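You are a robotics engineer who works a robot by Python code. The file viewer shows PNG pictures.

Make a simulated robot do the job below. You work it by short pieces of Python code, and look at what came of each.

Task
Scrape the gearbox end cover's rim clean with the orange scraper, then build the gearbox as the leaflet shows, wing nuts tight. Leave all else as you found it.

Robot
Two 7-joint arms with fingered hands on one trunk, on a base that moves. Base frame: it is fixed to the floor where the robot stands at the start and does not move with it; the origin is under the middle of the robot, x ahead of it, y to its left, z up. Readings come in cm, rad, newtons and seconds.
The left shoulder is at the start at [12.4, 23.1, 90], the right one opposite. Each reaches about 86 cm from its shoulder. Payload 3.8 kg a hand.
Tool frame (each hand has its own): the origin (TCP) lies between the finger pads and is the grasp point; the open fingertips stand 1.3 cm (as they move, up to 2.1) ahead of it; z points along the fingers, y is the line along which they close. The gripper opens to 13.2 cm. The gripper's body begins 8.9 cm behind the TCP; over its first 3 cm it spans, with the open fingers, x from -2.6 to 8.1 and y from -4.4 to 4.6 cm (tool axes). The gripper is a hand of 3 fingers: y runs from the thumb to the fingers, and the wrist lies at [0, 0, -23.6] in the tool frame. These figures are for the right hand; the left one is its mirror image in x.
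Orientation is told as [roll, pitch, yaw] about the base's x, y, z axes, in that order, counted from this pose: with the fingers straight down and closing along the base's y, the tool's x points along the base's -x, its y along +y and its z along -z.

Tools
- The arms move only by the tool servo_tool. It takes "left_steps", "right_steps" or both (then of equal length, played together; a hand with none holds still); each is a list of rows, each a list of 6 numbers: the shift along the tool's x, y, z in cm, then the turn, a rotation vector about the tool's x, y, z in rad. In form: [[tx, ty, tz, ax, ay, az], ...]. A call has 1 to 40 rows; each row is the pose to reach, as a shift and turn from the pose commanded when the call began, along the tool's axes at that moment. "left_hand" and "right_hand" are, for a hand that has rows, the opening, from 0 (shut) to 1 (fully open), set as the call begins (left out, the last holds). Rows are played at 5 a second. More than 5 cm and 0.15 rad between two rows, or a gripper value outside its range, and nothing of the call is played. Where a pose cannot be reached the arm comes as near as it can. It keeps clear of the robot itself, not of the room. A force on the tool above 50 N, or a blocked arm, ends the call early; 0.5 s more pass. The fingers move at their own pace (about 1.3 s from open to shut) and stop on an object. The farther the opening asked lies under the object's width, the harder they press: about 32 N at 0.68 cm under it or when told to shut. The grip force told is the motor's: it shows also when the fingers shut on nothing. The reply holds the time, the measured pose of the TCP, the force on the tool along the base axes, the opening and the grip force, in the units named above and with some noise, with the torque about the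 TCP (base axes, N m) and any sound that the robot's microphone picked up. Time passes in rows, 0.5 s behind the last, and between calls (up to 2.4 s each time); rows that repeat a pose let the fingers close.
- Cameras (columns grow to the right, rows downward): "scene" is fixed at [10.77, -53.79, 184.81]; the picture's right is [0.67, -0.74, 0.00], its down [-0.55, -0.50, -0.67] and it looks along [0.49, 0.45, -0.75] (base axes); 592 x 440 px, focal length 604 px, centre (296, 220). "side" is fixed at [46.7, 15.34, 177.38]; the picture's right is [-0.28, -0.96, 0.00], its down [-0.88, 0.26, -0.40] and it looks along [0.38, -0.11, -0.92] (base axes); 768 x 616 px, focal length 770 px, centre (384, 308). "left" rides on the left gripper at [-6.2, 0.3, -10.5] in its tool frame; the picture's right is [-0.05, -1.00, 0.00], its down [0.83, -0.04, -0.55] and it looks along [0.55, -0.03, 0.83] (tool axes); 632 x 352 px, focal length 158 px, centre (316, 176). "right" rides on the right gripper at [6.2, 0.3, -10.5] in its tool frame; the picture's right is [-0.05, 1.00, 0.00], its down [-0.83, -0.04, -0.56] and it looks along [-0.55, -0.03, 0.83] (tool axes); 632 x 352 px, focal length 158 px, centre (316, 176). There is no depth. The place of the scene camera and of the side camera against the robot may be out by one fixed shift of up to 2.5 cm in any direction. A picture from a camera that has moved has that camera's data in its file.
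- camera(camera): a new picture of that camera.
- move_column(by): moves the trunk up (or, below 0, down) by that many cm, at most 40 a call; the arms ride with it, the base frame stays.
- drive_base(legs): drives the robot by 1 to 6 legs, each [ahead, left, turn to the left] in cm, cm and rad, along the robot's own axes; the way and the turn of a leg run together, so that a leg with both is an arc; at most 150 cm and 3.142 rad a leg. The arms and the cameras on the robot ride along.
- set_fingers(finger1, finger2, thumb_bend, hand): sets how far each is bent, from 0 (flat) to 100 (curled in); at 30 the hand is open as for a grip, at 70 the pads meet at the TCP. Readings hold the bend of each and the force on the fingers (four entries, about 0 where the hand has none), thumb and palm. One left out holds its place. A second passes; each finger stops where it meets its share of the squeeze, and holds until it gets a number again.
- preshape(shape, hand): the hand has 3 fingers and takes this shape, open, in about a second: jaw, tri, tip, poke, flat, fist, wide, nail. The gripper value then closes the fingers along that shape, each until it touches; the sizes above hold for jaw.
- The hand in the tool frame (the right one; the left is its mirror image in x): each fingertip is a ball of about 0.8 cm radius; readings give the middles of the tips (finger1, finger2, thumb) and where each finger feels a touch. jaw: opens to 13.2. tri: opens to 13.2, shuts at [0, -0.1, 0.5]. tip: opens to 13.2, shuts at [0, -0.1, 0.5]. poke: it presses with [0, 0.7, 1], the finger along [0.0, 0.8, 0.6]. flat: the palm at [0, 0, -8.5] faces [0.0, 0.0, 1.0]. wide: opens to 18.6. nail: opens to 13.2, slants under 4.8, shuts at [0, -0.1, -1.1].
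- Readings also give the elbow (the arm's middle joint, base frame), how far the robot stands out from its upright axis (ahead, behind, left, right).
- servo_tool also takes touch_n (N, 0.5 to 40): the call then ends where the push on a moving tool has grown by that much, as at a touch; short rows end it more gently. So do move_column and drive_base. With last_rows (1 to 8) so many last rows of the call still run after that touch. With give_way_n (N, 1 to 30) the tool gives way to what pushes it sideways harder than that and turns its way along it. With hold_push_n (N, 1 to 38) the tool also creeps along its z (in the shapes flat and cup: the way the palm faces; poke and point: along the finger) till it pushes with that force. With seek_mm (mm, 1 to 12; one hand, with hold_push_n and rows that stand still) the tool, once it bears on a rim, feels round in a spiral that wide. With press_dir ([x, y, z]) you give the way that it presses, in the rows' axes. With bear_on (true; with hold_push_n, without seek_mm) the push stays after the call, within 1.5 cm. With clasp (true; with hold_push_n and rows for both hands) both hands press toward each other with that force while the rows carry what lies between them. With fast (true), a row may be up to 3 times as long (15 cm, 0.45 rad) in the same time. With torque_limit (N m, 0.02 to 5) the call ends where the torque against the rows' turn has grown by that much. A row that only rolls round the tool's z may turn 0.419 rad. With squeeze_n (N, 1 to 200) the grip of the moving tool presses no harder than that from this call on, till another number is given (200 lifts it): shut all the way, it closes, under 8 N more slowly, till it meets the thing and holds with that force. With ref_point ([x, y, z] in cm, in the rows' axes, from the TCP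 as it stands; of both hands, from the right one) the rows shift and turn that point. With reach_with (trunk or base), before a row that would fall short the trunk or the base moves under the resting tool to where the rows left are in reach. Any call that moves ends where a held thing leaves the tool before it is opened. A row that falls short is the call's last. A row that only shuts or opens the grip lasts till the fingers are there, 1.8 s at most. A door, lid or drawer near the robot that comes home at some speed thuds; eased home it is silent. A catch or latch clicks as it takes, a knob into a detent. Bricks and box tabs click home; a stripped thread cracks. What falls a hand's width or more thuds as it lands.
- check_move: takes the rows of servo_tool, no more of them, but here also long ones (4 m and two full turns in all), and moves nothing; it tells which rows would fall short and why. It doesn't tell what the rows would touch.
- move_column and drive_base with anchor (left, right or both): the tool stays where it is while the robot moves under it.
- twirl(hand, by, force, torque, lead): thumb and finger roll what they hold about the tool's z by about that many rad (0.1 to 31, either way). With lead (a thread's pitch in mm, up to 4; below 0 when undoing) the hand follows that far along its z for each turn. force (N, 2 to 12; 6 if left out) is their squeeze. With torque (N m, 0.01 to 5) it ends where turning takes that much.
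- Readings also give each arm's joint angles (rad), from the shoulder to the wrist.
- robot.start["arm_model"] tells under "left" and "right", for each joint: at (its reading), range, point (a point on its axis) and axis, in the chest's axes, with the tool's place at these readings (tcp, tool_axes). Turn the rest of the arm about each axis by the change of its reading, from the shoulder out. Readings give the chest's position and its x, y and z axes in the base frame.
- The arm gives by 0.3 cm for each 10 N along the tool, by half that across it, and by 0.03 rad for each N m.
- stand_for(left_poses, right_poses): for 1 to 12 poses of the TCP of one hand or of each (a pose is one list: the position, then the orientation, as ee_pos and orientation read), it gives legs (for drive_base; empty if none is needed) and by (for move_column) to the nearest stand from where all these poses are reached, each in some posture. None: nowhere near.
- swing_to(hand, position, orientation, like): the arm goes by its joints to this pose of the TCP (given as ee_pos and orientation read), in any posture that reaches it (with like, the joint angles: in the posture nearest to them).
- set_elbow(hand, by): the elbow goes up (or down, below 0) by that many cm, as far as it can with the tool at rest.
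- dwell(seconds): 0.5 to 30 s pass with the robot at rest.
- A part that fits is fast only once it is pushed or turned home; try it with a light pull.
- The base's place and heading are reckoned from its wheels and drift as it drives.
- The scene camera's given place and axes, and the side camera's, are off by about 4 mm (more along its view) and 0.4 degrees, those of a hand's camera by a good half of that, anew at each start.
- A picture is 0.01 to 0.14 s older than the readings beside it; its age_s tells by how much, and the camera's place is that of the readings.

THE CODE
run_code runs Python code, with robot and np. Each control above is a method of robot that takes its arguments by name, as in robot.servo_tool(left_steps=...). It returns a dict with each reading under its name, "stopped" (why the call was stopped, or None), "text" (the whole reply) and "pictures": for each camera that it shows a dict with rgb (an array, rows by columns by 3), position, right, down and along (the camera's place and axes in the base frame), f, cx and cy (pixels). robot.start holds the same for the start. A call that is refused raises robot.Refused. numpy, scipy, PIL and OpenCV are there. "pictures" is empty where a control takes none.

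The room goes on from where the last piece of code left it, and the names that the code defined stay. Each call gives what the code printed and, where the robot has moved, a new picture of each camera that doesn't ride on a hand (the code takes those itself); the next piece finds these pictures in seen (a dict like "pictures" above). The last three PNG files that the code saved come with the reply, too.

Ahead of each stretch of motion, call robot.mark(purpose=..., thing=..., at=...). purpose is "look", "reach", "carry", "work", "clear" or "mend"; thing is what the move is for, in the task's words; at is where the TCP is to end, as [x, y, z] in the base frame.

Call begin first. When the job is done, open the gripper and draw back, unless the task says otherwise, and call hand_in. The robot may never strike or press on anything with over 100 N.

Request:
begin()

```text
The code runs in /workdir/runs/start0.
time: 0.0
left_ee_pos: [47.61, 17.33, 99.77]
left_orientation: [-0.004, -0.001, 0.004]
left_contact_force: [1.0, -0.4, -0.2]
left_torque: [0.0, 0.01, 0.01]
left_opening: 13.17
left_finger_force: 0.1
left_shape: jaw
left_bend: [30.0, 30.0, 30.0]
left_finger forces: [0.1, 0.1, 0.0, 0.1, 0.0, 0.0]
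left_fingertips: [[-1.09, 7.34, 0.47], [1.18, 7.38, 0.46], [0.0, -7.49, 0.42]]
left_joint angles: [2.96, 1.211, -1.485, 1.531, -0.935, 2.011, -0.501]
left_elbow: [32.74, 39.35, 109.2]
right_ee_pos: [33.63, -15.85, 97.72]
right_orientation: [-0.001, 0.0, 0.001]
right_contact_force: [-0.3, -0.1, -0.1]
right_torque: [0.01, 0.0, 0.01]
right_opening: 13.19
right_finger_force: 0.1
right_shape: jaw
right_bend: [30.0, 30.0, 30.0]
right_finger forces: [0.0, 0.1, 0.1, 0.0, 0.0, 0.0]
right_fingertips: [[1.19, 7.38, 0.55], [-1.27, 7.42, 0.49], [-0.01, -7.51, 0.41]]
right_joint angles: [2.819, 1.295, -1.04, 1.995, 2.454, -2.011, 0.04]
right_elbow: [32.63, -41.93, 106.79]
trunk travel left (down, up): [-17.9, 30.3]
robot x, y, heading: [-0.02, -0.2, 0.003]
stands out: [56.3, 30.4, 46.0, 49.2]
chest position: [8.13, -0.0, 88.54]
chest axes: [[0.7717, 0.0, -0.636], [0.0, 1.0, 0.0], [0.636, 0.0, 0.7717]]
at 0 s; pictures: scene, side
```

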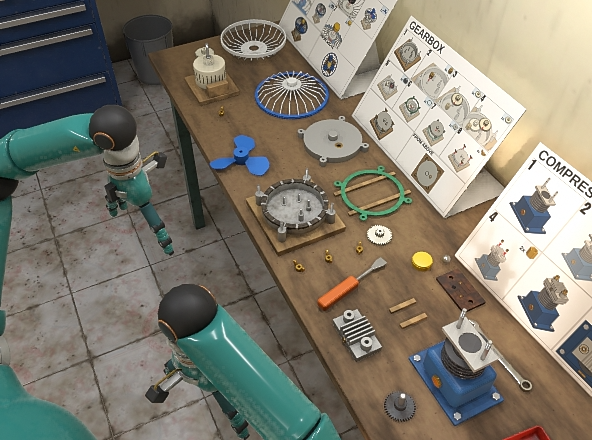

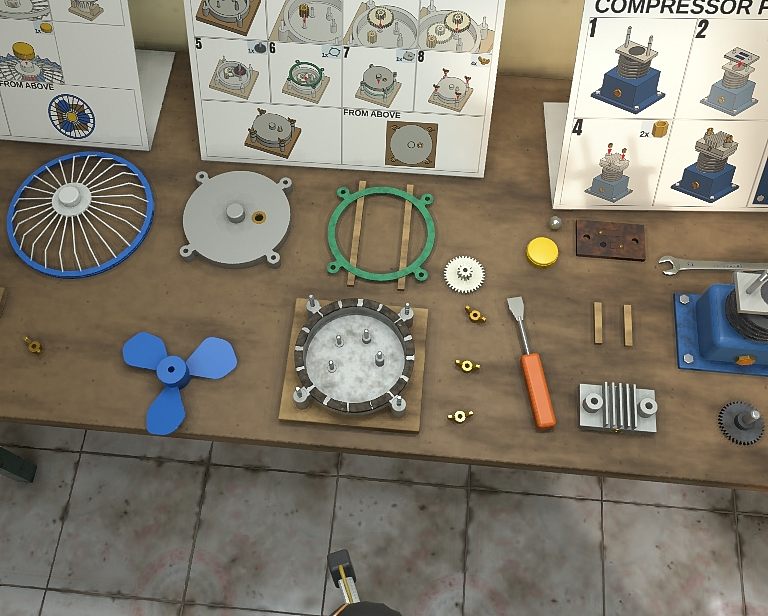

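```python
from PIL import Image
import cv2, json, os
S=robot.start
print(S.keys())
P=S['pictures']
for k,v in P.items():
    print(k,{a:(b if a!='rgb' else b.shape) for a,b in v.items()})
def save(img,name,box=None,scale=1):
    im=Image.fromarray(img)
    if box: im=im.crop(box)
    if scale!=1: im=im.resize((int(im.width*scale),int(im.height*scale)),Image.LANCZOS)
    im.save(name)
save(P['side']['rgb'],'a.png',(180,0,520,190),4)
save(P['scene']['rgb'],'b.png',(340,10,540,220),5)
save(P['side']['rgb'],'c.png',(260,160,580,450),4)
print(S['arm_model'])
print(os.getcwd())
```

```text
dict_keys(['stopped', 'text', 'time', 'left_ee_pos', 'left_orientation', 'left_contact_force', 'left_torque', 'left_opening', 'left_finger_force', 'left_shape', 'left_bend', 'left_finger forces', 'left_fingertips', 'left_joint angles', 'left_elbow', 'right_ee_pos', 'right_orientation', 'right_contact_force', 'right_torque', 'right_opening', 'right_finger_force', 'right_shape', 'right_bend', 'right_finger forces', 'right_fingertips', 'right_joint angles', 'right_elbow', 'trunk travel left (down, up)', 'robot x, y, heading', 'stands out', 'chest position', 'chest axes', 'pictures', 'arm_model'])
scene {'position': array([ 10.77, -53.79, 184.81]), 'right': array([ 0.6726, -0.74  ,  0.    ]), 'down': array([-0.5525, -0.5021, -0.6653]), 'along': array([ 0.4923,  0.4475, -0.7466]), 'f': 604.4, 'cx': 296.0, 'cy': 220.0, 'age_s': 0.095, 'rgb': (440, 592, 3)}
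right {'position': array([ 27.4 , -15.53, 108.17]), 'right': array([0.0537, 0.9985, 0.001 ]), 'down': array([ 0.8311, -0.0452,  0.5542]), 'along': array([ 0.5535, -0.029 , -0.8324]), 'f': 157.7, 'cx': 316.0, 'cy': 176.0, 'age_s': 0.026, 'rgb': (352, 632, 3)}
left {'position': array([ 53.9 ,  17.79, 110.08]), 'right': array([ 0.0525, -0.9986,  0.0032]), 'down': array([-0.8322, -0.0419,  0.5529]), 'along': array([-0.552 , -0.0317, -0.8332]), 'f': 157.7, 'cx': 316.0, 'cy': 176.0, 'age_s': 0.046, 'rgb': (352, 632, 3)}
side {'position': array([ 46.7 ,  15.34, 177.38]), 'right': array([-0.2803, -0.9599,  0.    ]), 'down': array([-0.8798,  0.2569, -0.3999]), 'along': array([ 0.3839, -0.1121, -0.9166]), 'f': 770.1, 'cx': 384.0, 'cy': 308.0, 'age_s': 0.089, 'rgb': (616, 768, 3)}
{'left': {'at': [2.96008, 1.21213, -1.48475, 1.53013, -0.93462, 2.00992, -0.50039], 'range': [[-1.15192, 2.96706], [-0.40143, 2.56563], [-2.56563, 2.56563], [0.03491, 2.51327], [-2.86234, 2.86234], [-2.00713, 2.00713], [-3.00197, 3.00197]], 'point': [[2.0, 17.39, 0.0], [2.37, 23.1, 3.87], [3.44, 28.68, 11.69], [6.1, 39.3, 31.64], [7.02, 33.56, 39.75], [8.27, 17.53, 52.04], [11.78, 17.51, 47.8]], 'axis': [[0.0, -0.9553, -0.2955], [-0.9836, -0.0534, 0.1725], [-0.1105, -0.5776, -0.8088], [0.9922, -0.0168, -0.1236], [-0.0622, 0.7921, -0.6073], [0.6764, 0.4809, 0.5579], [-0.6378, 0.0036, 0.7702]], 'slides': [False, False, False, False, False, False, False], 'tcp': [23.35, 17.45, 33.83], 'tool_axes': [[-0.7702, -0.0014, -0.6378], [0.0013, 1.0, -0.0036], [0.6378, -0.0036, -0.7702]]}, 'right': {'at': [2.81801, 1.29469, -1.04109, 1.99526, 2.45341, -2.00992, 0.03979], 'range': [[-1.15192, 2.96706], [-0.40143, 2.56563], [-2.56563, 2.56563], [0.03491, 2.51327], [-2.86234, 2.86234], [-2.00713, 2.00713], [-3.00197, 3.00197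]], 'point': [[2.0, -17.39, 0.0], [2.65, -23.12, 3.8], [4.32, -29.39, 10.97], [7.5, -41.96, 29.68], [4.82, -34.24, 35.4], [-1.22, -15.94, 41.58], [2.28, -15.94, 37.33]], 'axis': [[0.0, -0.9553, 0.2955], [0.9481, -0.0939, -0.3037], [0.1732, -0.6485, 0.7412], [-0.9529, -0.3006, -0.0404], [-0.2982, 0.9043, 0.3054], [0.7711, 0.0397, 0.6355], [0.636, 0.0001, -0.7717]], 'slides': [False, False, False, False, False, False, False], 'tcp': [13.81, -15.94, 23.34], 'tool_axes': [[-0.7717, 0.0001, -0.636], [0.0, 1.0, 0.0001], [0.636, 0.0001, -0.7717]]}}
/workdir/runs/start0
at 0 s; pictures: a.png, b.png, c.png
```

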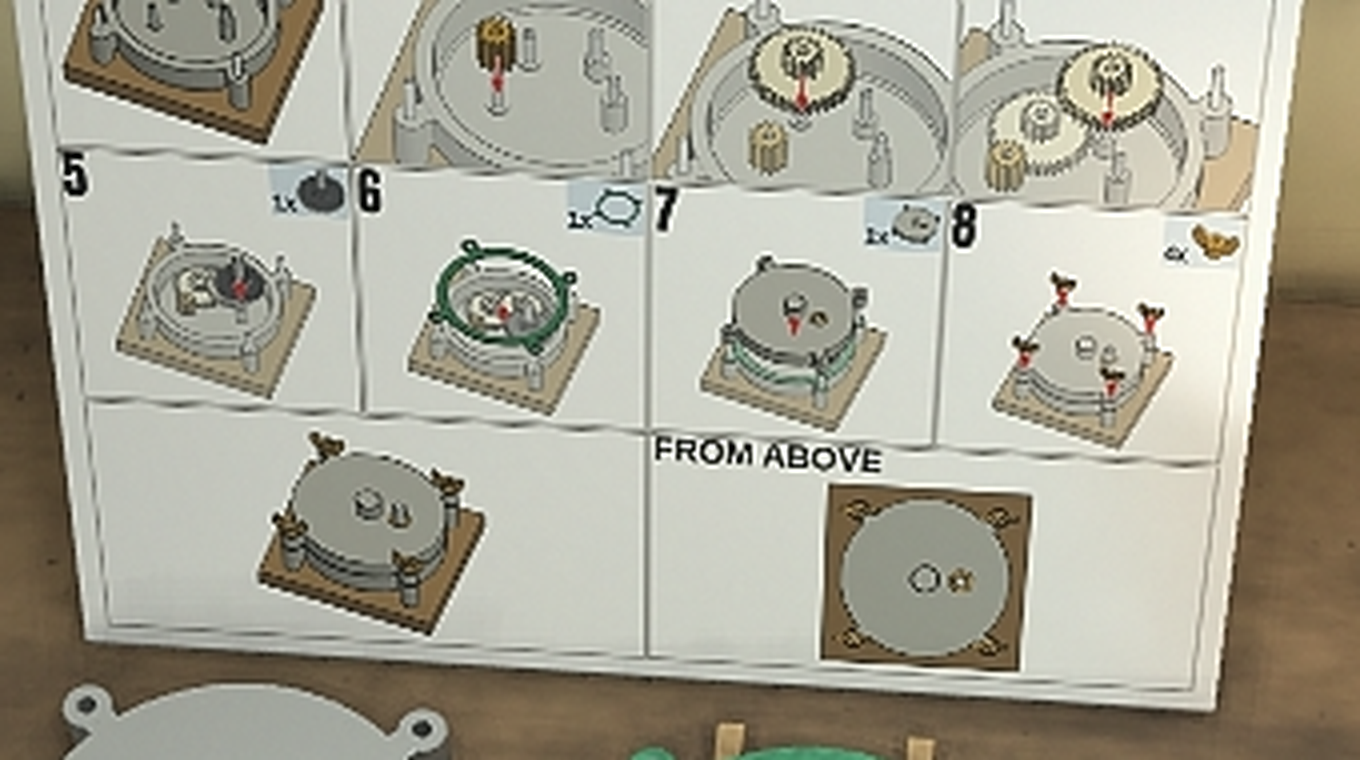

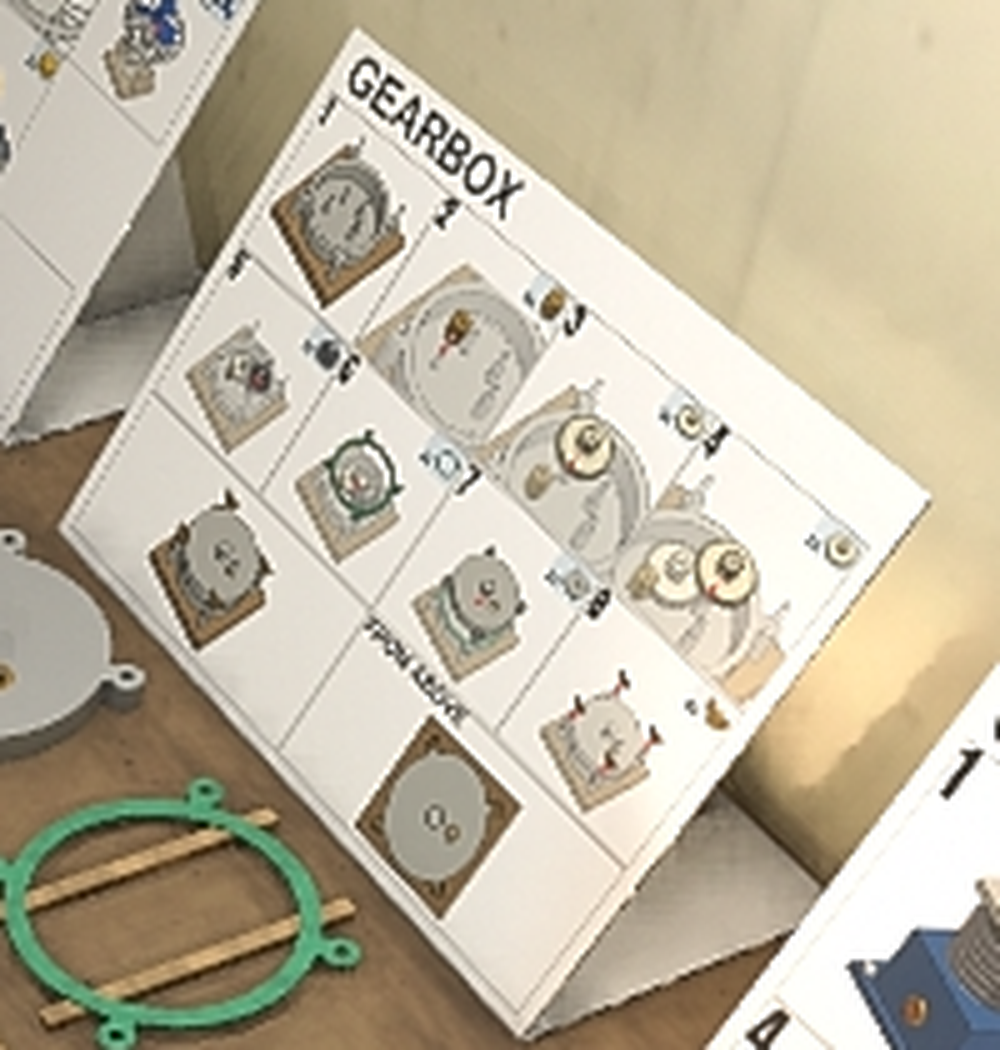

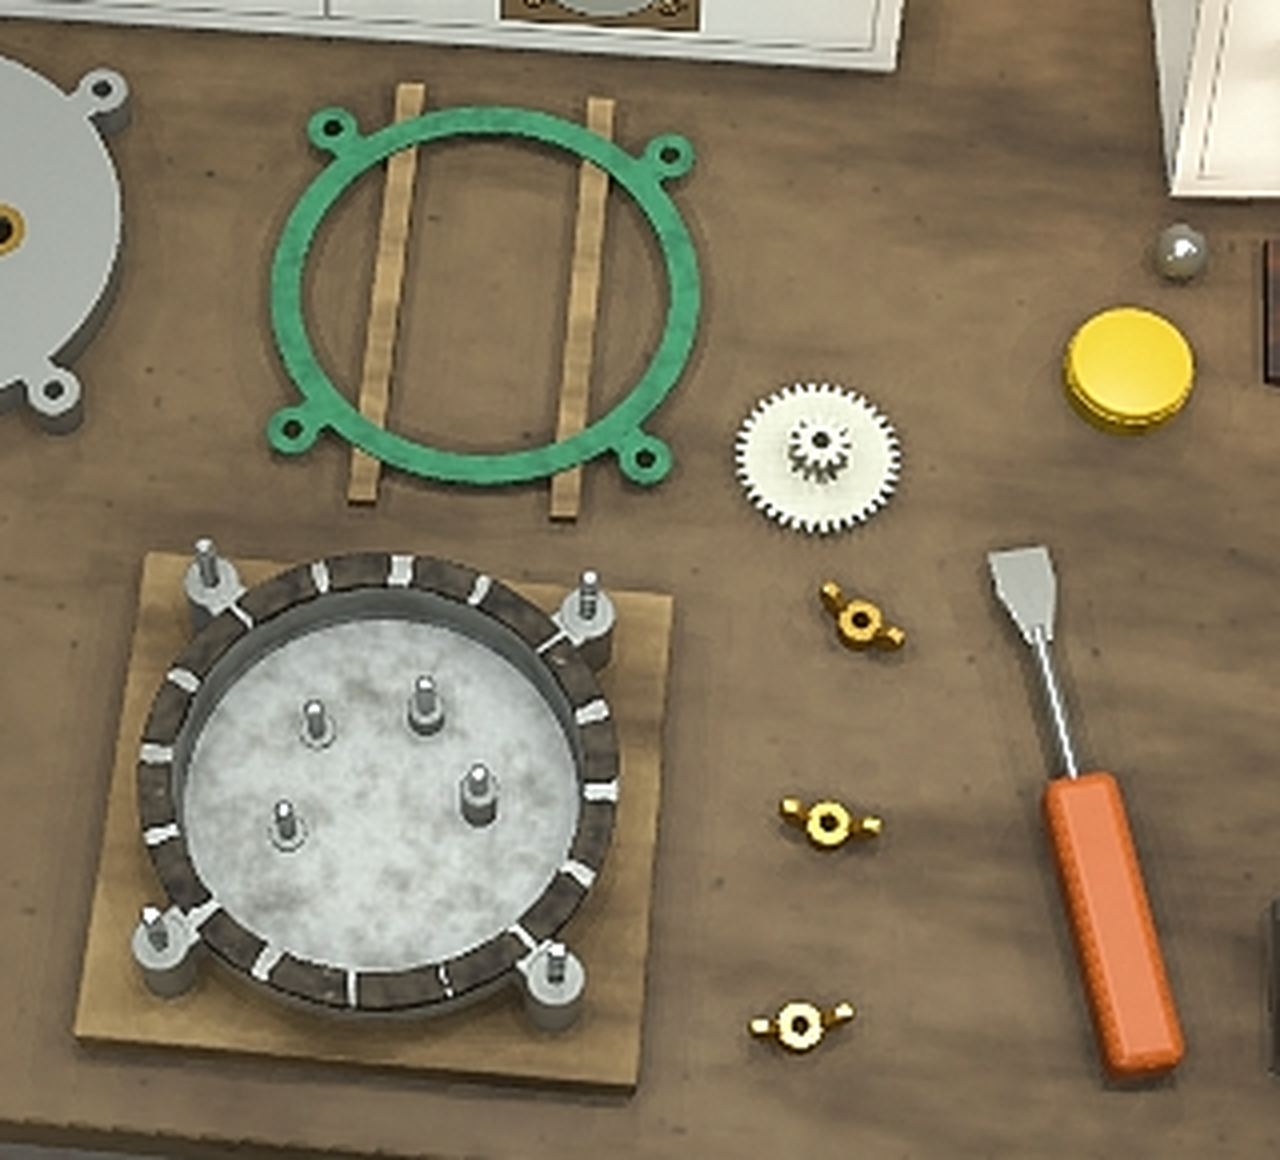

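```python
save(P['scene']['rgb'],'a.png',(140,0,400,220),5)
save(P['scene']['rgb'],'b.png',(290,200,592,440),4)
im=np.vstack([P['left']['rgb'],P['right']['rgb']])
save(im,'c.png',None,2)
```

```text
at 0 s; pictures: a.png, b.png, c.png
```

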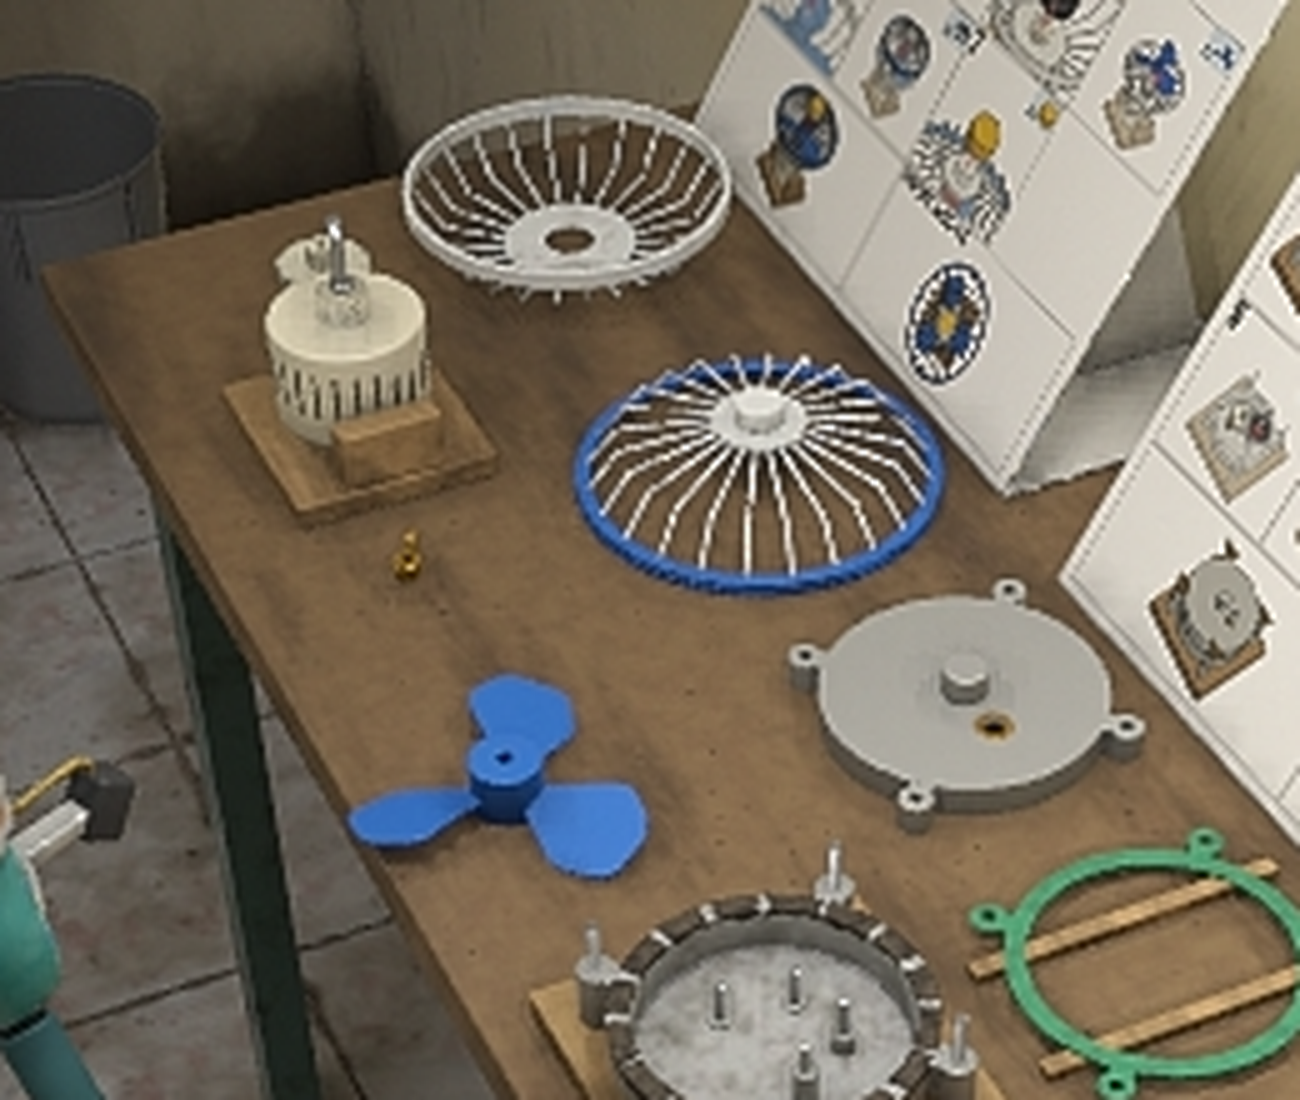

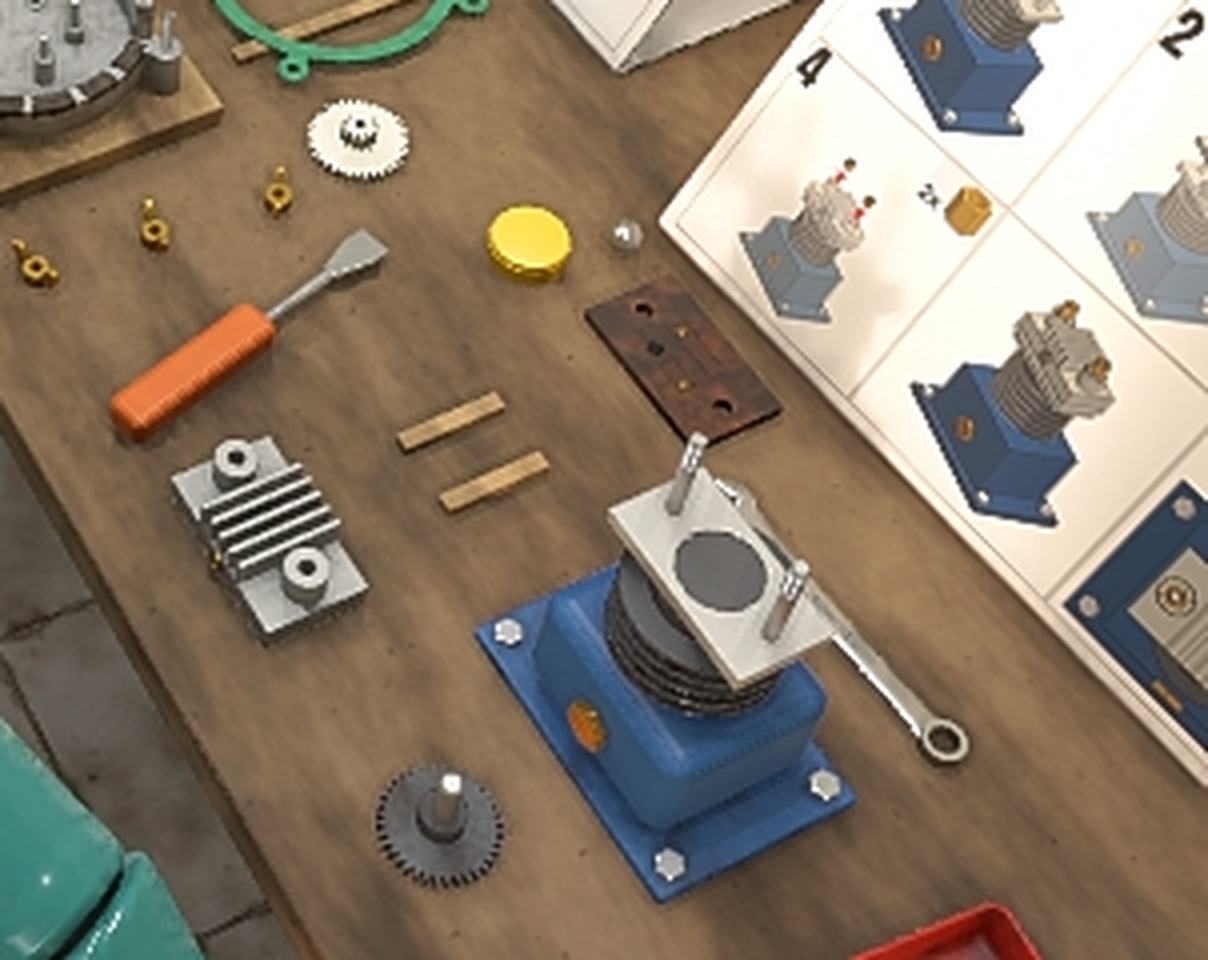

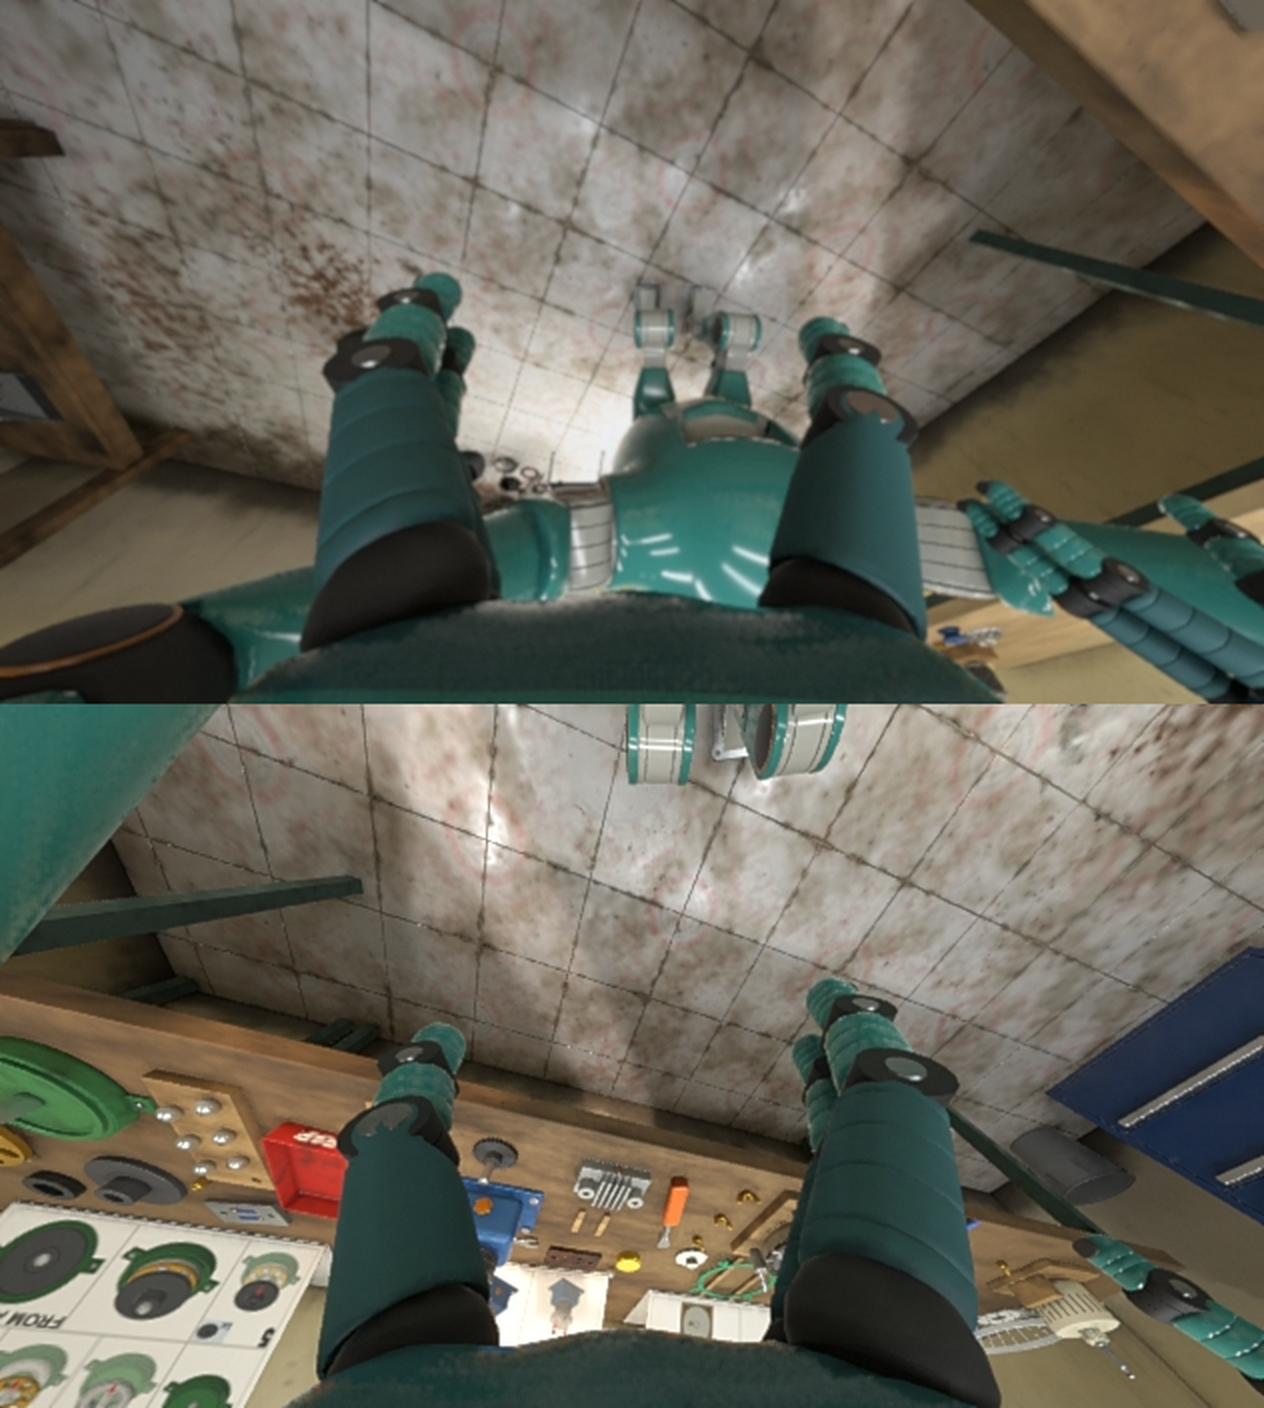

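```python
def ray(c,u,v):
    d=np.array(c['along'])+np.array(c['right'])*(u-c['cx'])/c['f']+np.array(c['down'])*(v-c['cy'])/c['f']
    return np.array(c['position'],float),d/np.linalg.norm(d)
def onz(c,u,v,z):
    o,d=ray(c,u,v); return o+d*(z-o[2])/d[2]
def proj(c,p):
    q=np.array(p,float)-np.array(c['position'])
    z=q@np.array(c['along'])
    return np.stack([c['cx']+c['f']*(q@np.array(c['right']))/z, c['cy']+c['f']*(q@np.array(c['down']))/z],-1)
def tri(obs):
    A=np.zeros((3,3));b=np.zeros(3)
    for c,u,v in obs:
        o,d=ray(c,u,v);M=np.eye(3)-np.outer(d,d);A+=M;b+=M@o
    p=np.linalg.solve(A,b)
    return p,[np.round(proj(c,p)-[u,v],1) for c,u,v in obs]
np.set_printoptions(precision=2,suppress=True,linewidth=160)
sc,sd=P['scene'],P['side']
pairs={'wing1':((290+35/4,200+268/4),(260+800/4,160+1026/4)),
'wing2':((290+154/4,200+231/4),(260+829/4,160+824/4)),
'wing3':((290+277/4,200+194/4),(260+860/4,160+621/4)),
'gearW':((290+360/4,200+124/4),(260+820/4,160+440/4)),
'ball':((290+626/4,200+235/4),(260+1182/4,160+252/4)),
'coverhole':((140+994/5,725/5),(259.5,217.5)),
'wing4':((140+406/5,562/5),(34,347)),
'gaskethole':((140+1205/5,840/5),(260+332/4,160+127/4)),
'stud':((140+836/5,845/5),(260+205/4,160+545/4)),
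'stud2':((140+593/5,928/5),(260+151/4,160+913/4)),
'dark':((290+451/4,200+784/4),(757,416)),
}
for k,(a,b) in pairs.items():
    print(k,*tri([(sc,*a),(sd,*b)]))
save(P['right']['rgb'][::-1,::-1].copy(),'a.png',(230,0,632,200),4)
```

```text
wing1 [69.46 -1.41 81.5 ] [array([ 0.6, -0.3]), array([-0.2,  1.1])]
wing2 [75.66 -4.5  81.51] [array([ 0.5, -0.3]), array([-0.2,  1.1])]
wing3 [82.22 -7.82 81.5 ] [array([ 0.6, -0.4]), array([-0.2,  1.2])]
gearW [88.7  -8.51 82.35] [array([ 0.6, -0.4]), array([-0.2,  1.1])]
ball [ 92.63 -23.55  81.46] [array([ 0.3, -0.2]), array([-0.1,  0.6])]
coverhole [104.79  16.79  82.35] [array([ 0.3, -0.2]), array([-0.1,  0.7])]
wing4 [94.65 50.03 81.04] [array([ 0.1, -0.1]), array([-0. ,  0.3])]
gaskethole [106.15   4.21  81.38] [array([ 0.5, -0.4]), array([-0.1,  1. ])]
stud [88.15 12.9  88.08] [array([ 0.4, -0.2]), array([-0.1,  0.9])]
stud2 [76.76 17.46 88.01] [array([ 0.5, -0.2]), array([-0.2,  1. ])]
dark [ 58.44 -35.78  85.4 ] [array([ 0.3, -0.2]), array([-0.1,  0.5])]
at 0 s; pictures: a.png
```

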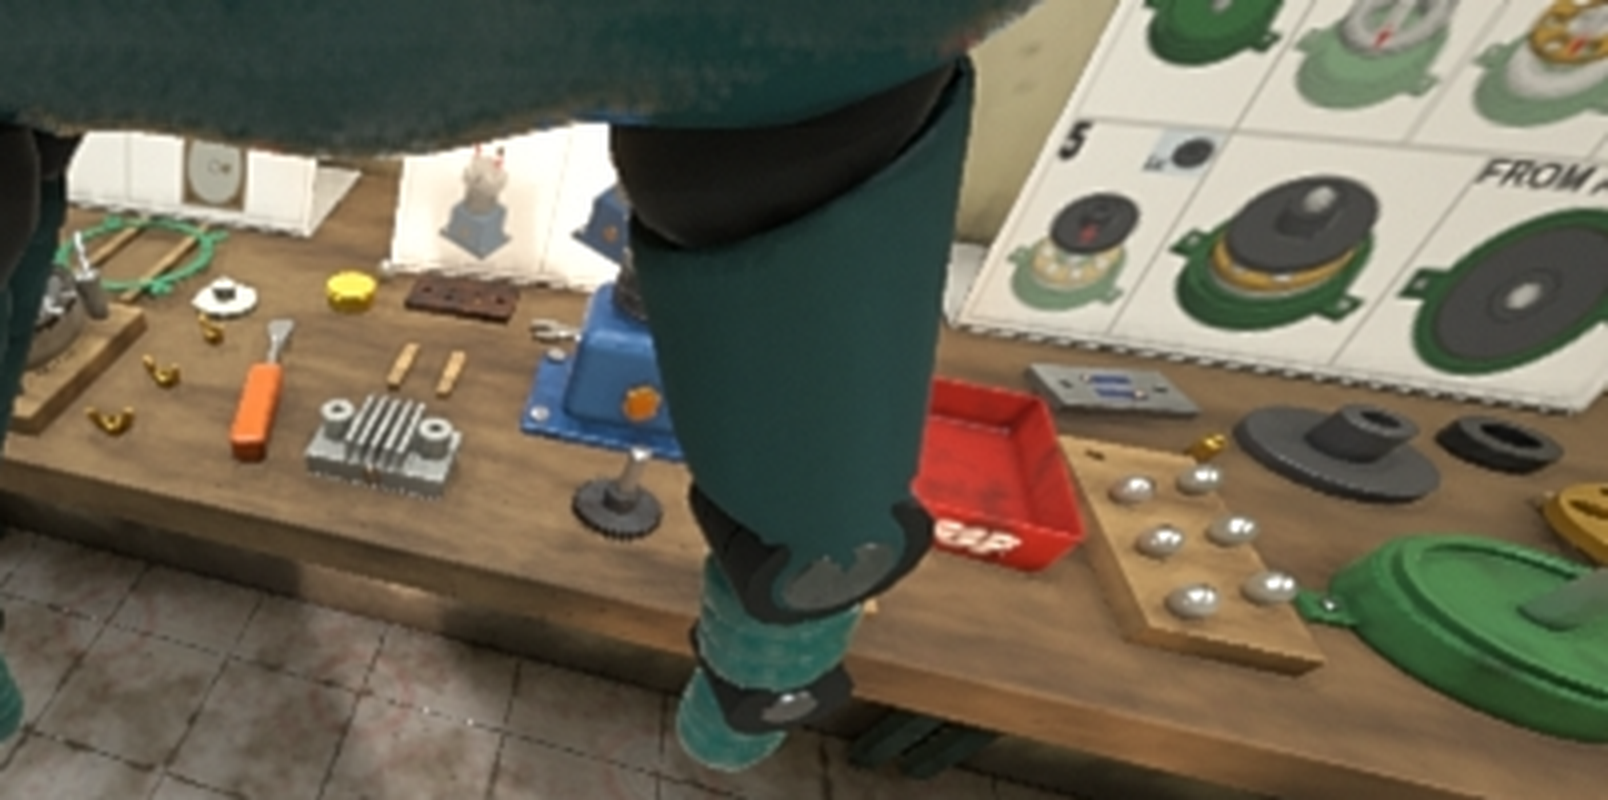

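```python
def ortho(c,z,x0,x1,y0,y1,res=0.1):
    xs=np.arange(x1,x0,-res);ys=np.arange(y1,y0,-res)
    X,Y=np.meshgrid(xs,ys,indexing='ij')
    p=np.stack([X,Y,np.full_like(X,z)],-1)
    uv=proj(c,p).astype(np.float32)
    dep=(p-np.array(c['position']))@np.array(c['along'])
    uv[dep<=0.1]=-10
    return cv2.remap(c['rgb'],uv[...,0]-0.5,uv[...,1]-0.5,cv2.INTER_CUBIC)
def grid(im,x0,x1,y0,y1,res,step=10):
    im=im.copy()
    for x in np.arange(np.ceil(x0/step)*step,x1,step):
        r=int((x1-x)/res);cv2.line(im,(0,r),(im.shape[1],r),(0,255,255),1);cv2.putText(im,f'{x:g}',(2,r-2),0,0.45,(255,255,0),1)
    for y in np.arange(np.ceil(y0/step)*step,y1,step):
        r=int((y1-y)/res);cv2.line(im,(r,0),(r,im.shape[0]),(0,255,255),1);cv2.putText(im,f'{y:g}',(r+2,12),0,0.45,(255,255,0),1)
    return im
B=(0,150,-130,110)
for n,k in zip('abc',['scene','side','right']):
    save(grid(ortho(P[k],80.6,*B,0.15),*B,0.15,20),n+'.png')
print(onz(sd,0,418,80.6),onz(sd,767,482,80.6))
```

```text
[86.26 55.42 80.6 ] [ 51.09 -35.74  80.6 ]
at 0 s; pictures: a.png, b.png, c.png
```

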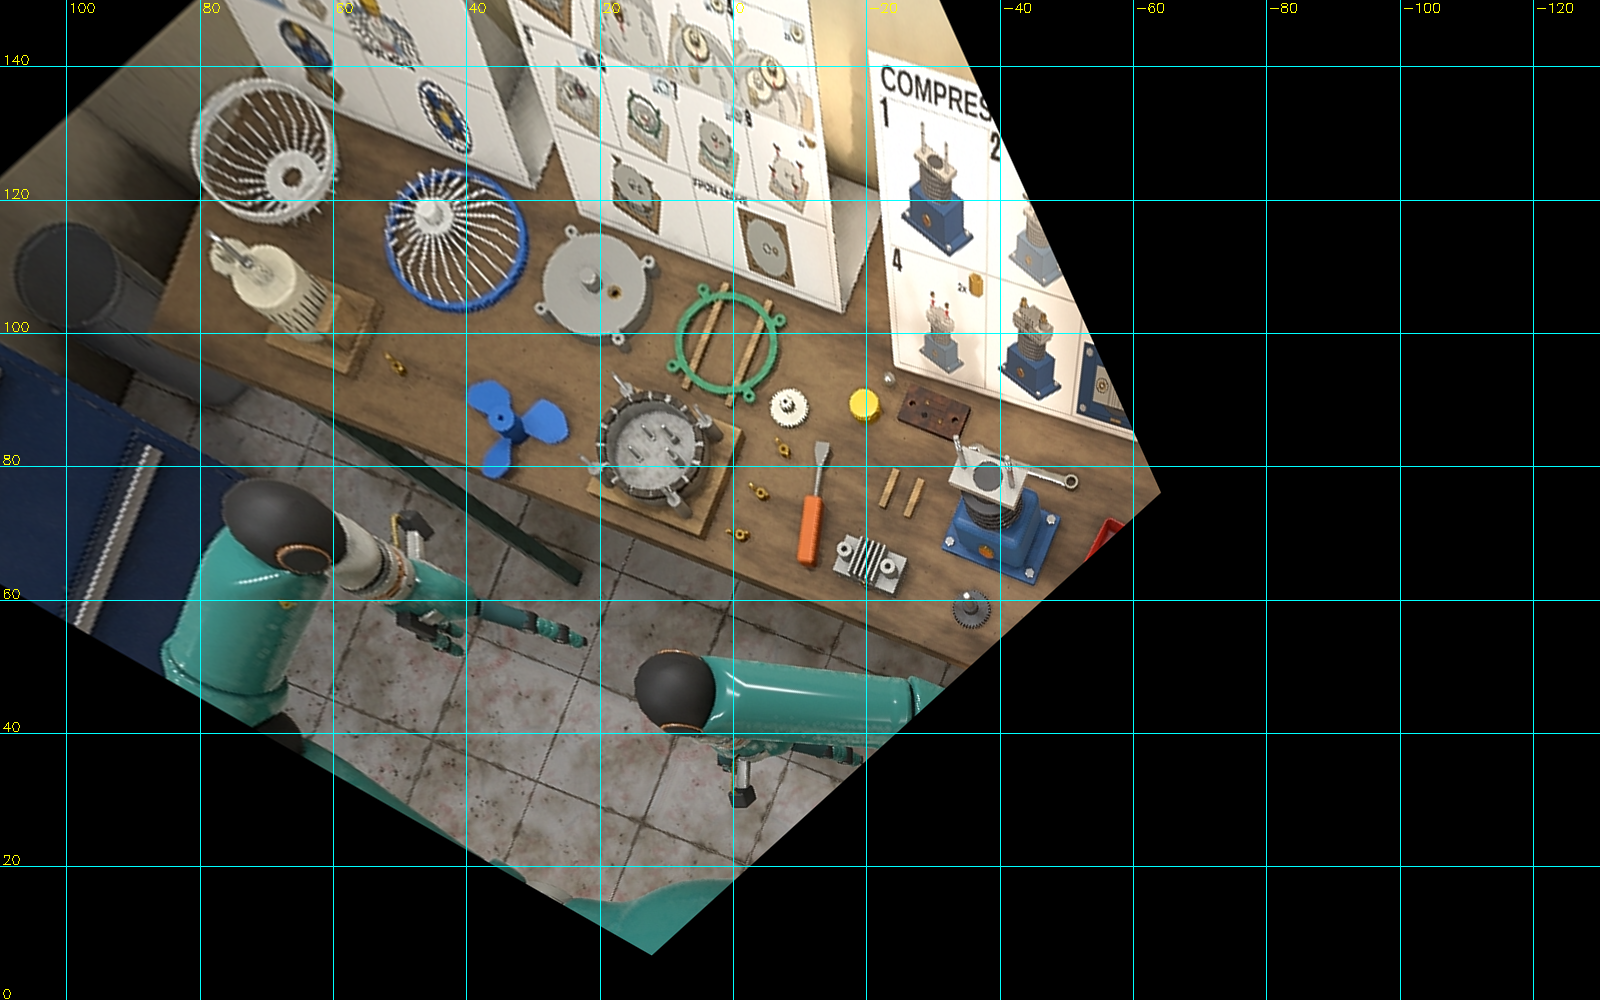

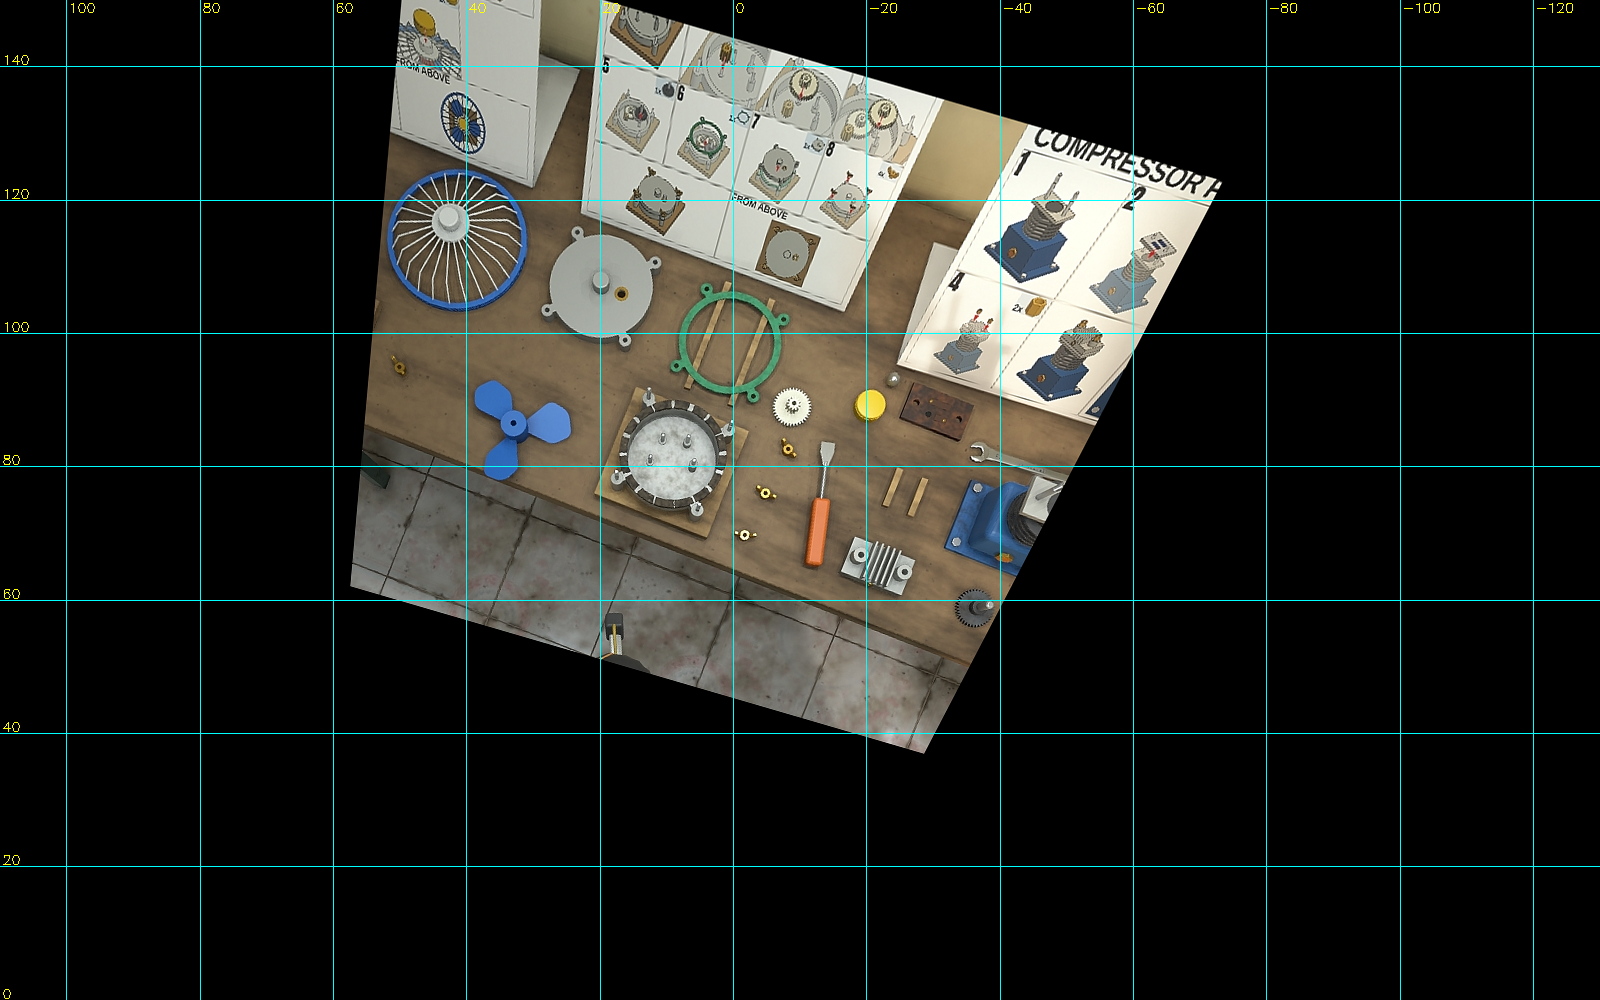

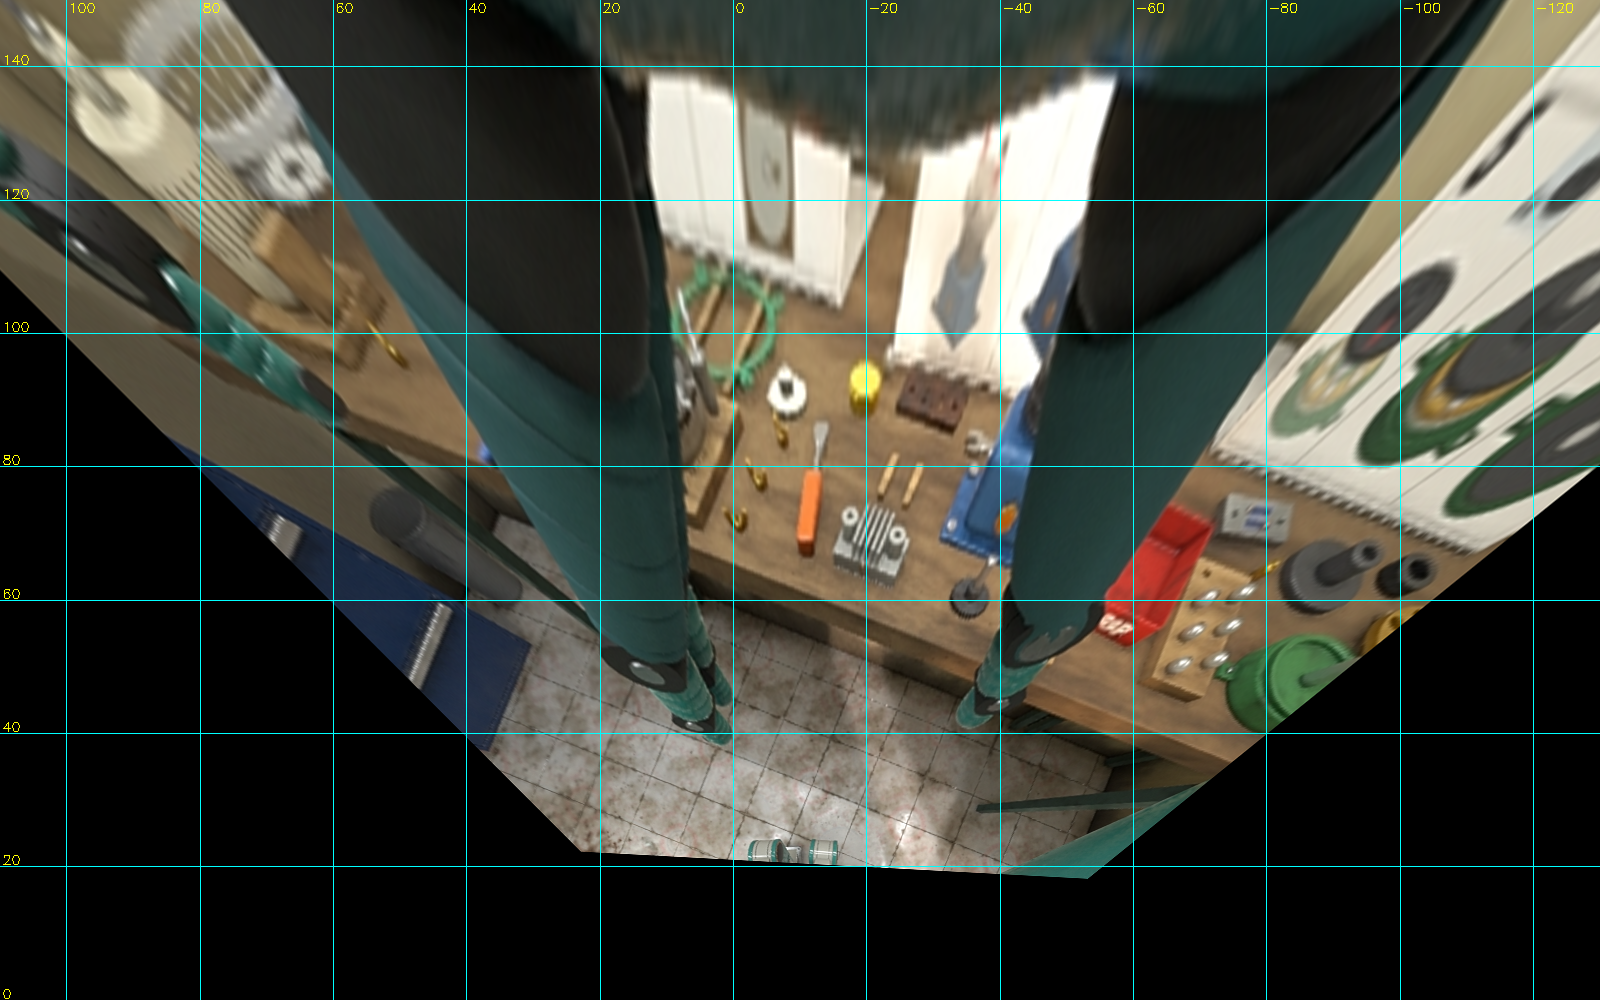

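```python
from scipy.spatial.transform import Rotation as Rot
from scipy.optimize import least_squares
R0=np.diag([-1.,1,-1])
def Rof(rpy): return Rot.from_euler('xyz',rpy).as_matrix()@R0
def rpyof(R): return Rot.from_matrix(R@R0.T).as_euler('xyz')
AM=S['arm_model']
def fk_chest(h,q,full=False):
    m=AM[h];R=np.eye(3);t=np.zeros(3);pts=[]
    for i in range(7):
        a=np.array(m['axis'][i]);a=a/np.linalg.norm(a);p=np.array(m['point'][i])
        pts.append(R@p+t)
        Ri=Rot.from_rotvec(a*(q[i]-m['at'][i])).as_matrix()
        t=R@(p-Ri@p)+t;R=R@Ri
    T=np.array(m['tool_axes']).T
    out=(R@np.array(m['tcp'])+t,R@T)
    return out+(np.array(pts),) if full else out
def fk(h,q,r,full=False):
    C=np.array(r['chest axes']).T;c=np.array(r['chest position'])
    o=fk_chest(h,q,True)
    return (C@o[0]+c,C@o[1],o[2]@C.T+c) if full else (C@o[0]+c,C@o[1])
for h in('left','right'):
    p,R,pts=fk(h,S[h+'_joint angles'],S,True);print(p,rpyof(R));print(pts)
print(onz(P['right'],330,38,0),onz(P['right'],400,36,0),onz(P['left'],323,142,0),onz(P['left'],352,142,0),onz(P['left'],327,160,0),onz(P['left'],370,160,0))
th=np.arctan2(-(86.26-51.09),55.42+35.74);print(th,np.degrees(th))
poses=[[80.5+12*np.cos(a),9+12*np.sin(a),92,0,0,th] for a in np.linspace(0,2*np.pi,6,endpoint=False)]
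print(robot.stand_for(right_poses=poses,left_poses=[[106,20,85,0,0,th],[80.5,9,85,0,0,th]]))
```

```text
[47.65 17.44 99.77] [-0. -0. -0.]
[[  9.67  17.39  87.27]
 [ 12.42  23.1   90.02]
 [ 18.23  28.67  95.38]
 [ 32.98  39.27 109.09]
 [ 38.84  33.51 114.75]
 [ 47.6   17.46 123.41]
 [ 47.61  17.45 117.91]]
[ 33.61 -15.96  97.82] [ 0. -0.  0.]
[[  9.67 -17.39  87.27]
 [ 12.59 -23.12  89.79]
 [ 18.44 -29.39  94.26]
 [ 32.77 -41.97 106.69]
 [ 34.33 -34.25 112.82]
 [ 33.58 -15.97 121.45]
 [ 33.58 -15.96 115.95]]
[13.52 -7.38  0.  ] [14.68 28.84  0.  ] [11.1  10.05  0.  ] [ 12.19 -11.2    0.  ] [-3.54  5.77  0.  ] [ -1.82 -27.99   0.  ]
-0.3682098896737713 -21.096872653284766
{'stopped': None, 'text': 'legs: [[52.5, 22.5, 0.0], [0.0, 0.0, -0.262]]\nby: 0.0', 'legs': [[52.5, 22.5, 0.0], [0.0, 0.0, -0.262]], 'by': 0.0, 'pictures': {}}
at 0 s; pictures: scene, side
```

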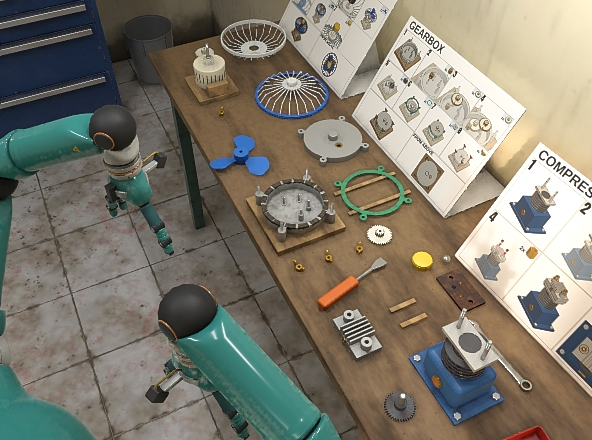

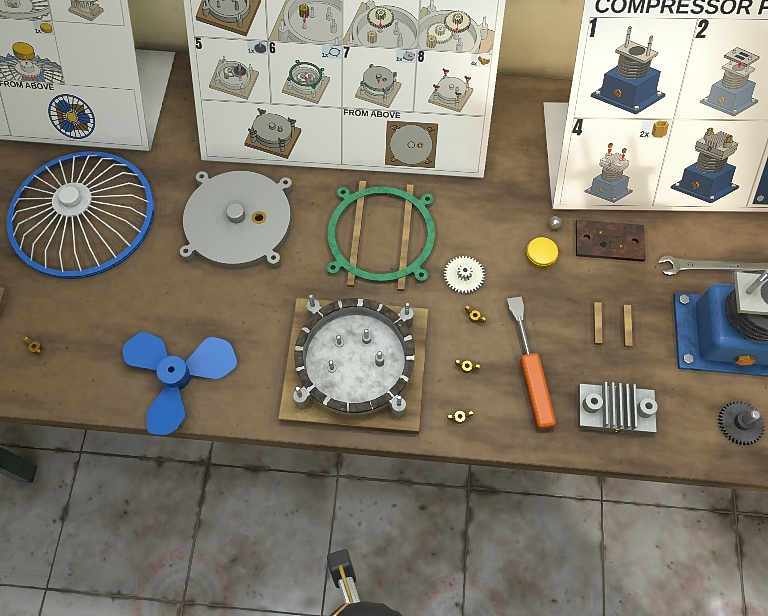

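```python
def cam(name,n=1):
    ims=[]
    for i in range(n):
        r=robot.camera(camera=name);c=r['pictures'][name];ims.append(c['rgb'].astype(float))
    c=dict(c);c['rgb']=np.clip(np.mean(ims,0)+0.5,0,255).astype(np.uint8)
    return c
sd0=cam('side',6);sc0=cam('scene',6)
def zoom(c,box,s,name=None,tick=10):
    im=np.array(Image.fromarray(c['rgb']).crop(box).resize(((box[2]-box[0])*s,(box[3]-box[1])*s),Image.BICUBIC))
    for u in range(int(np.ceil(box[0]/tick)*tick),box[2],tick):
        x=(u-box[0])*s;cv2.line(im,(x,0),(x,8),(255,255,0),1);cv2.putText(im,str(u),(x-10,20),0,0.4,(255,255,0),1)
    for v in range(int(np.ceil(box[1]/tick)*tick),box[3],tick):
        y=(v-box[1])*s;cv2.line(im,(0,y),(8,y),(255,255,0),1);cv2.putText(im,str(v),(10,y+4),0,0.4,(255,255,0),1)
    if name: Image.fromarray(im).save(name)
    return im
zoom(sd0,(275,285,435,440),8,'a.png');zoom(sc0,(240,165,400,315),8,'b.png');zoom(sd0,(190,0,500,120),5,'c.png')
```

```text
at 0 s; pictures: a.png, b.png, c.png
```

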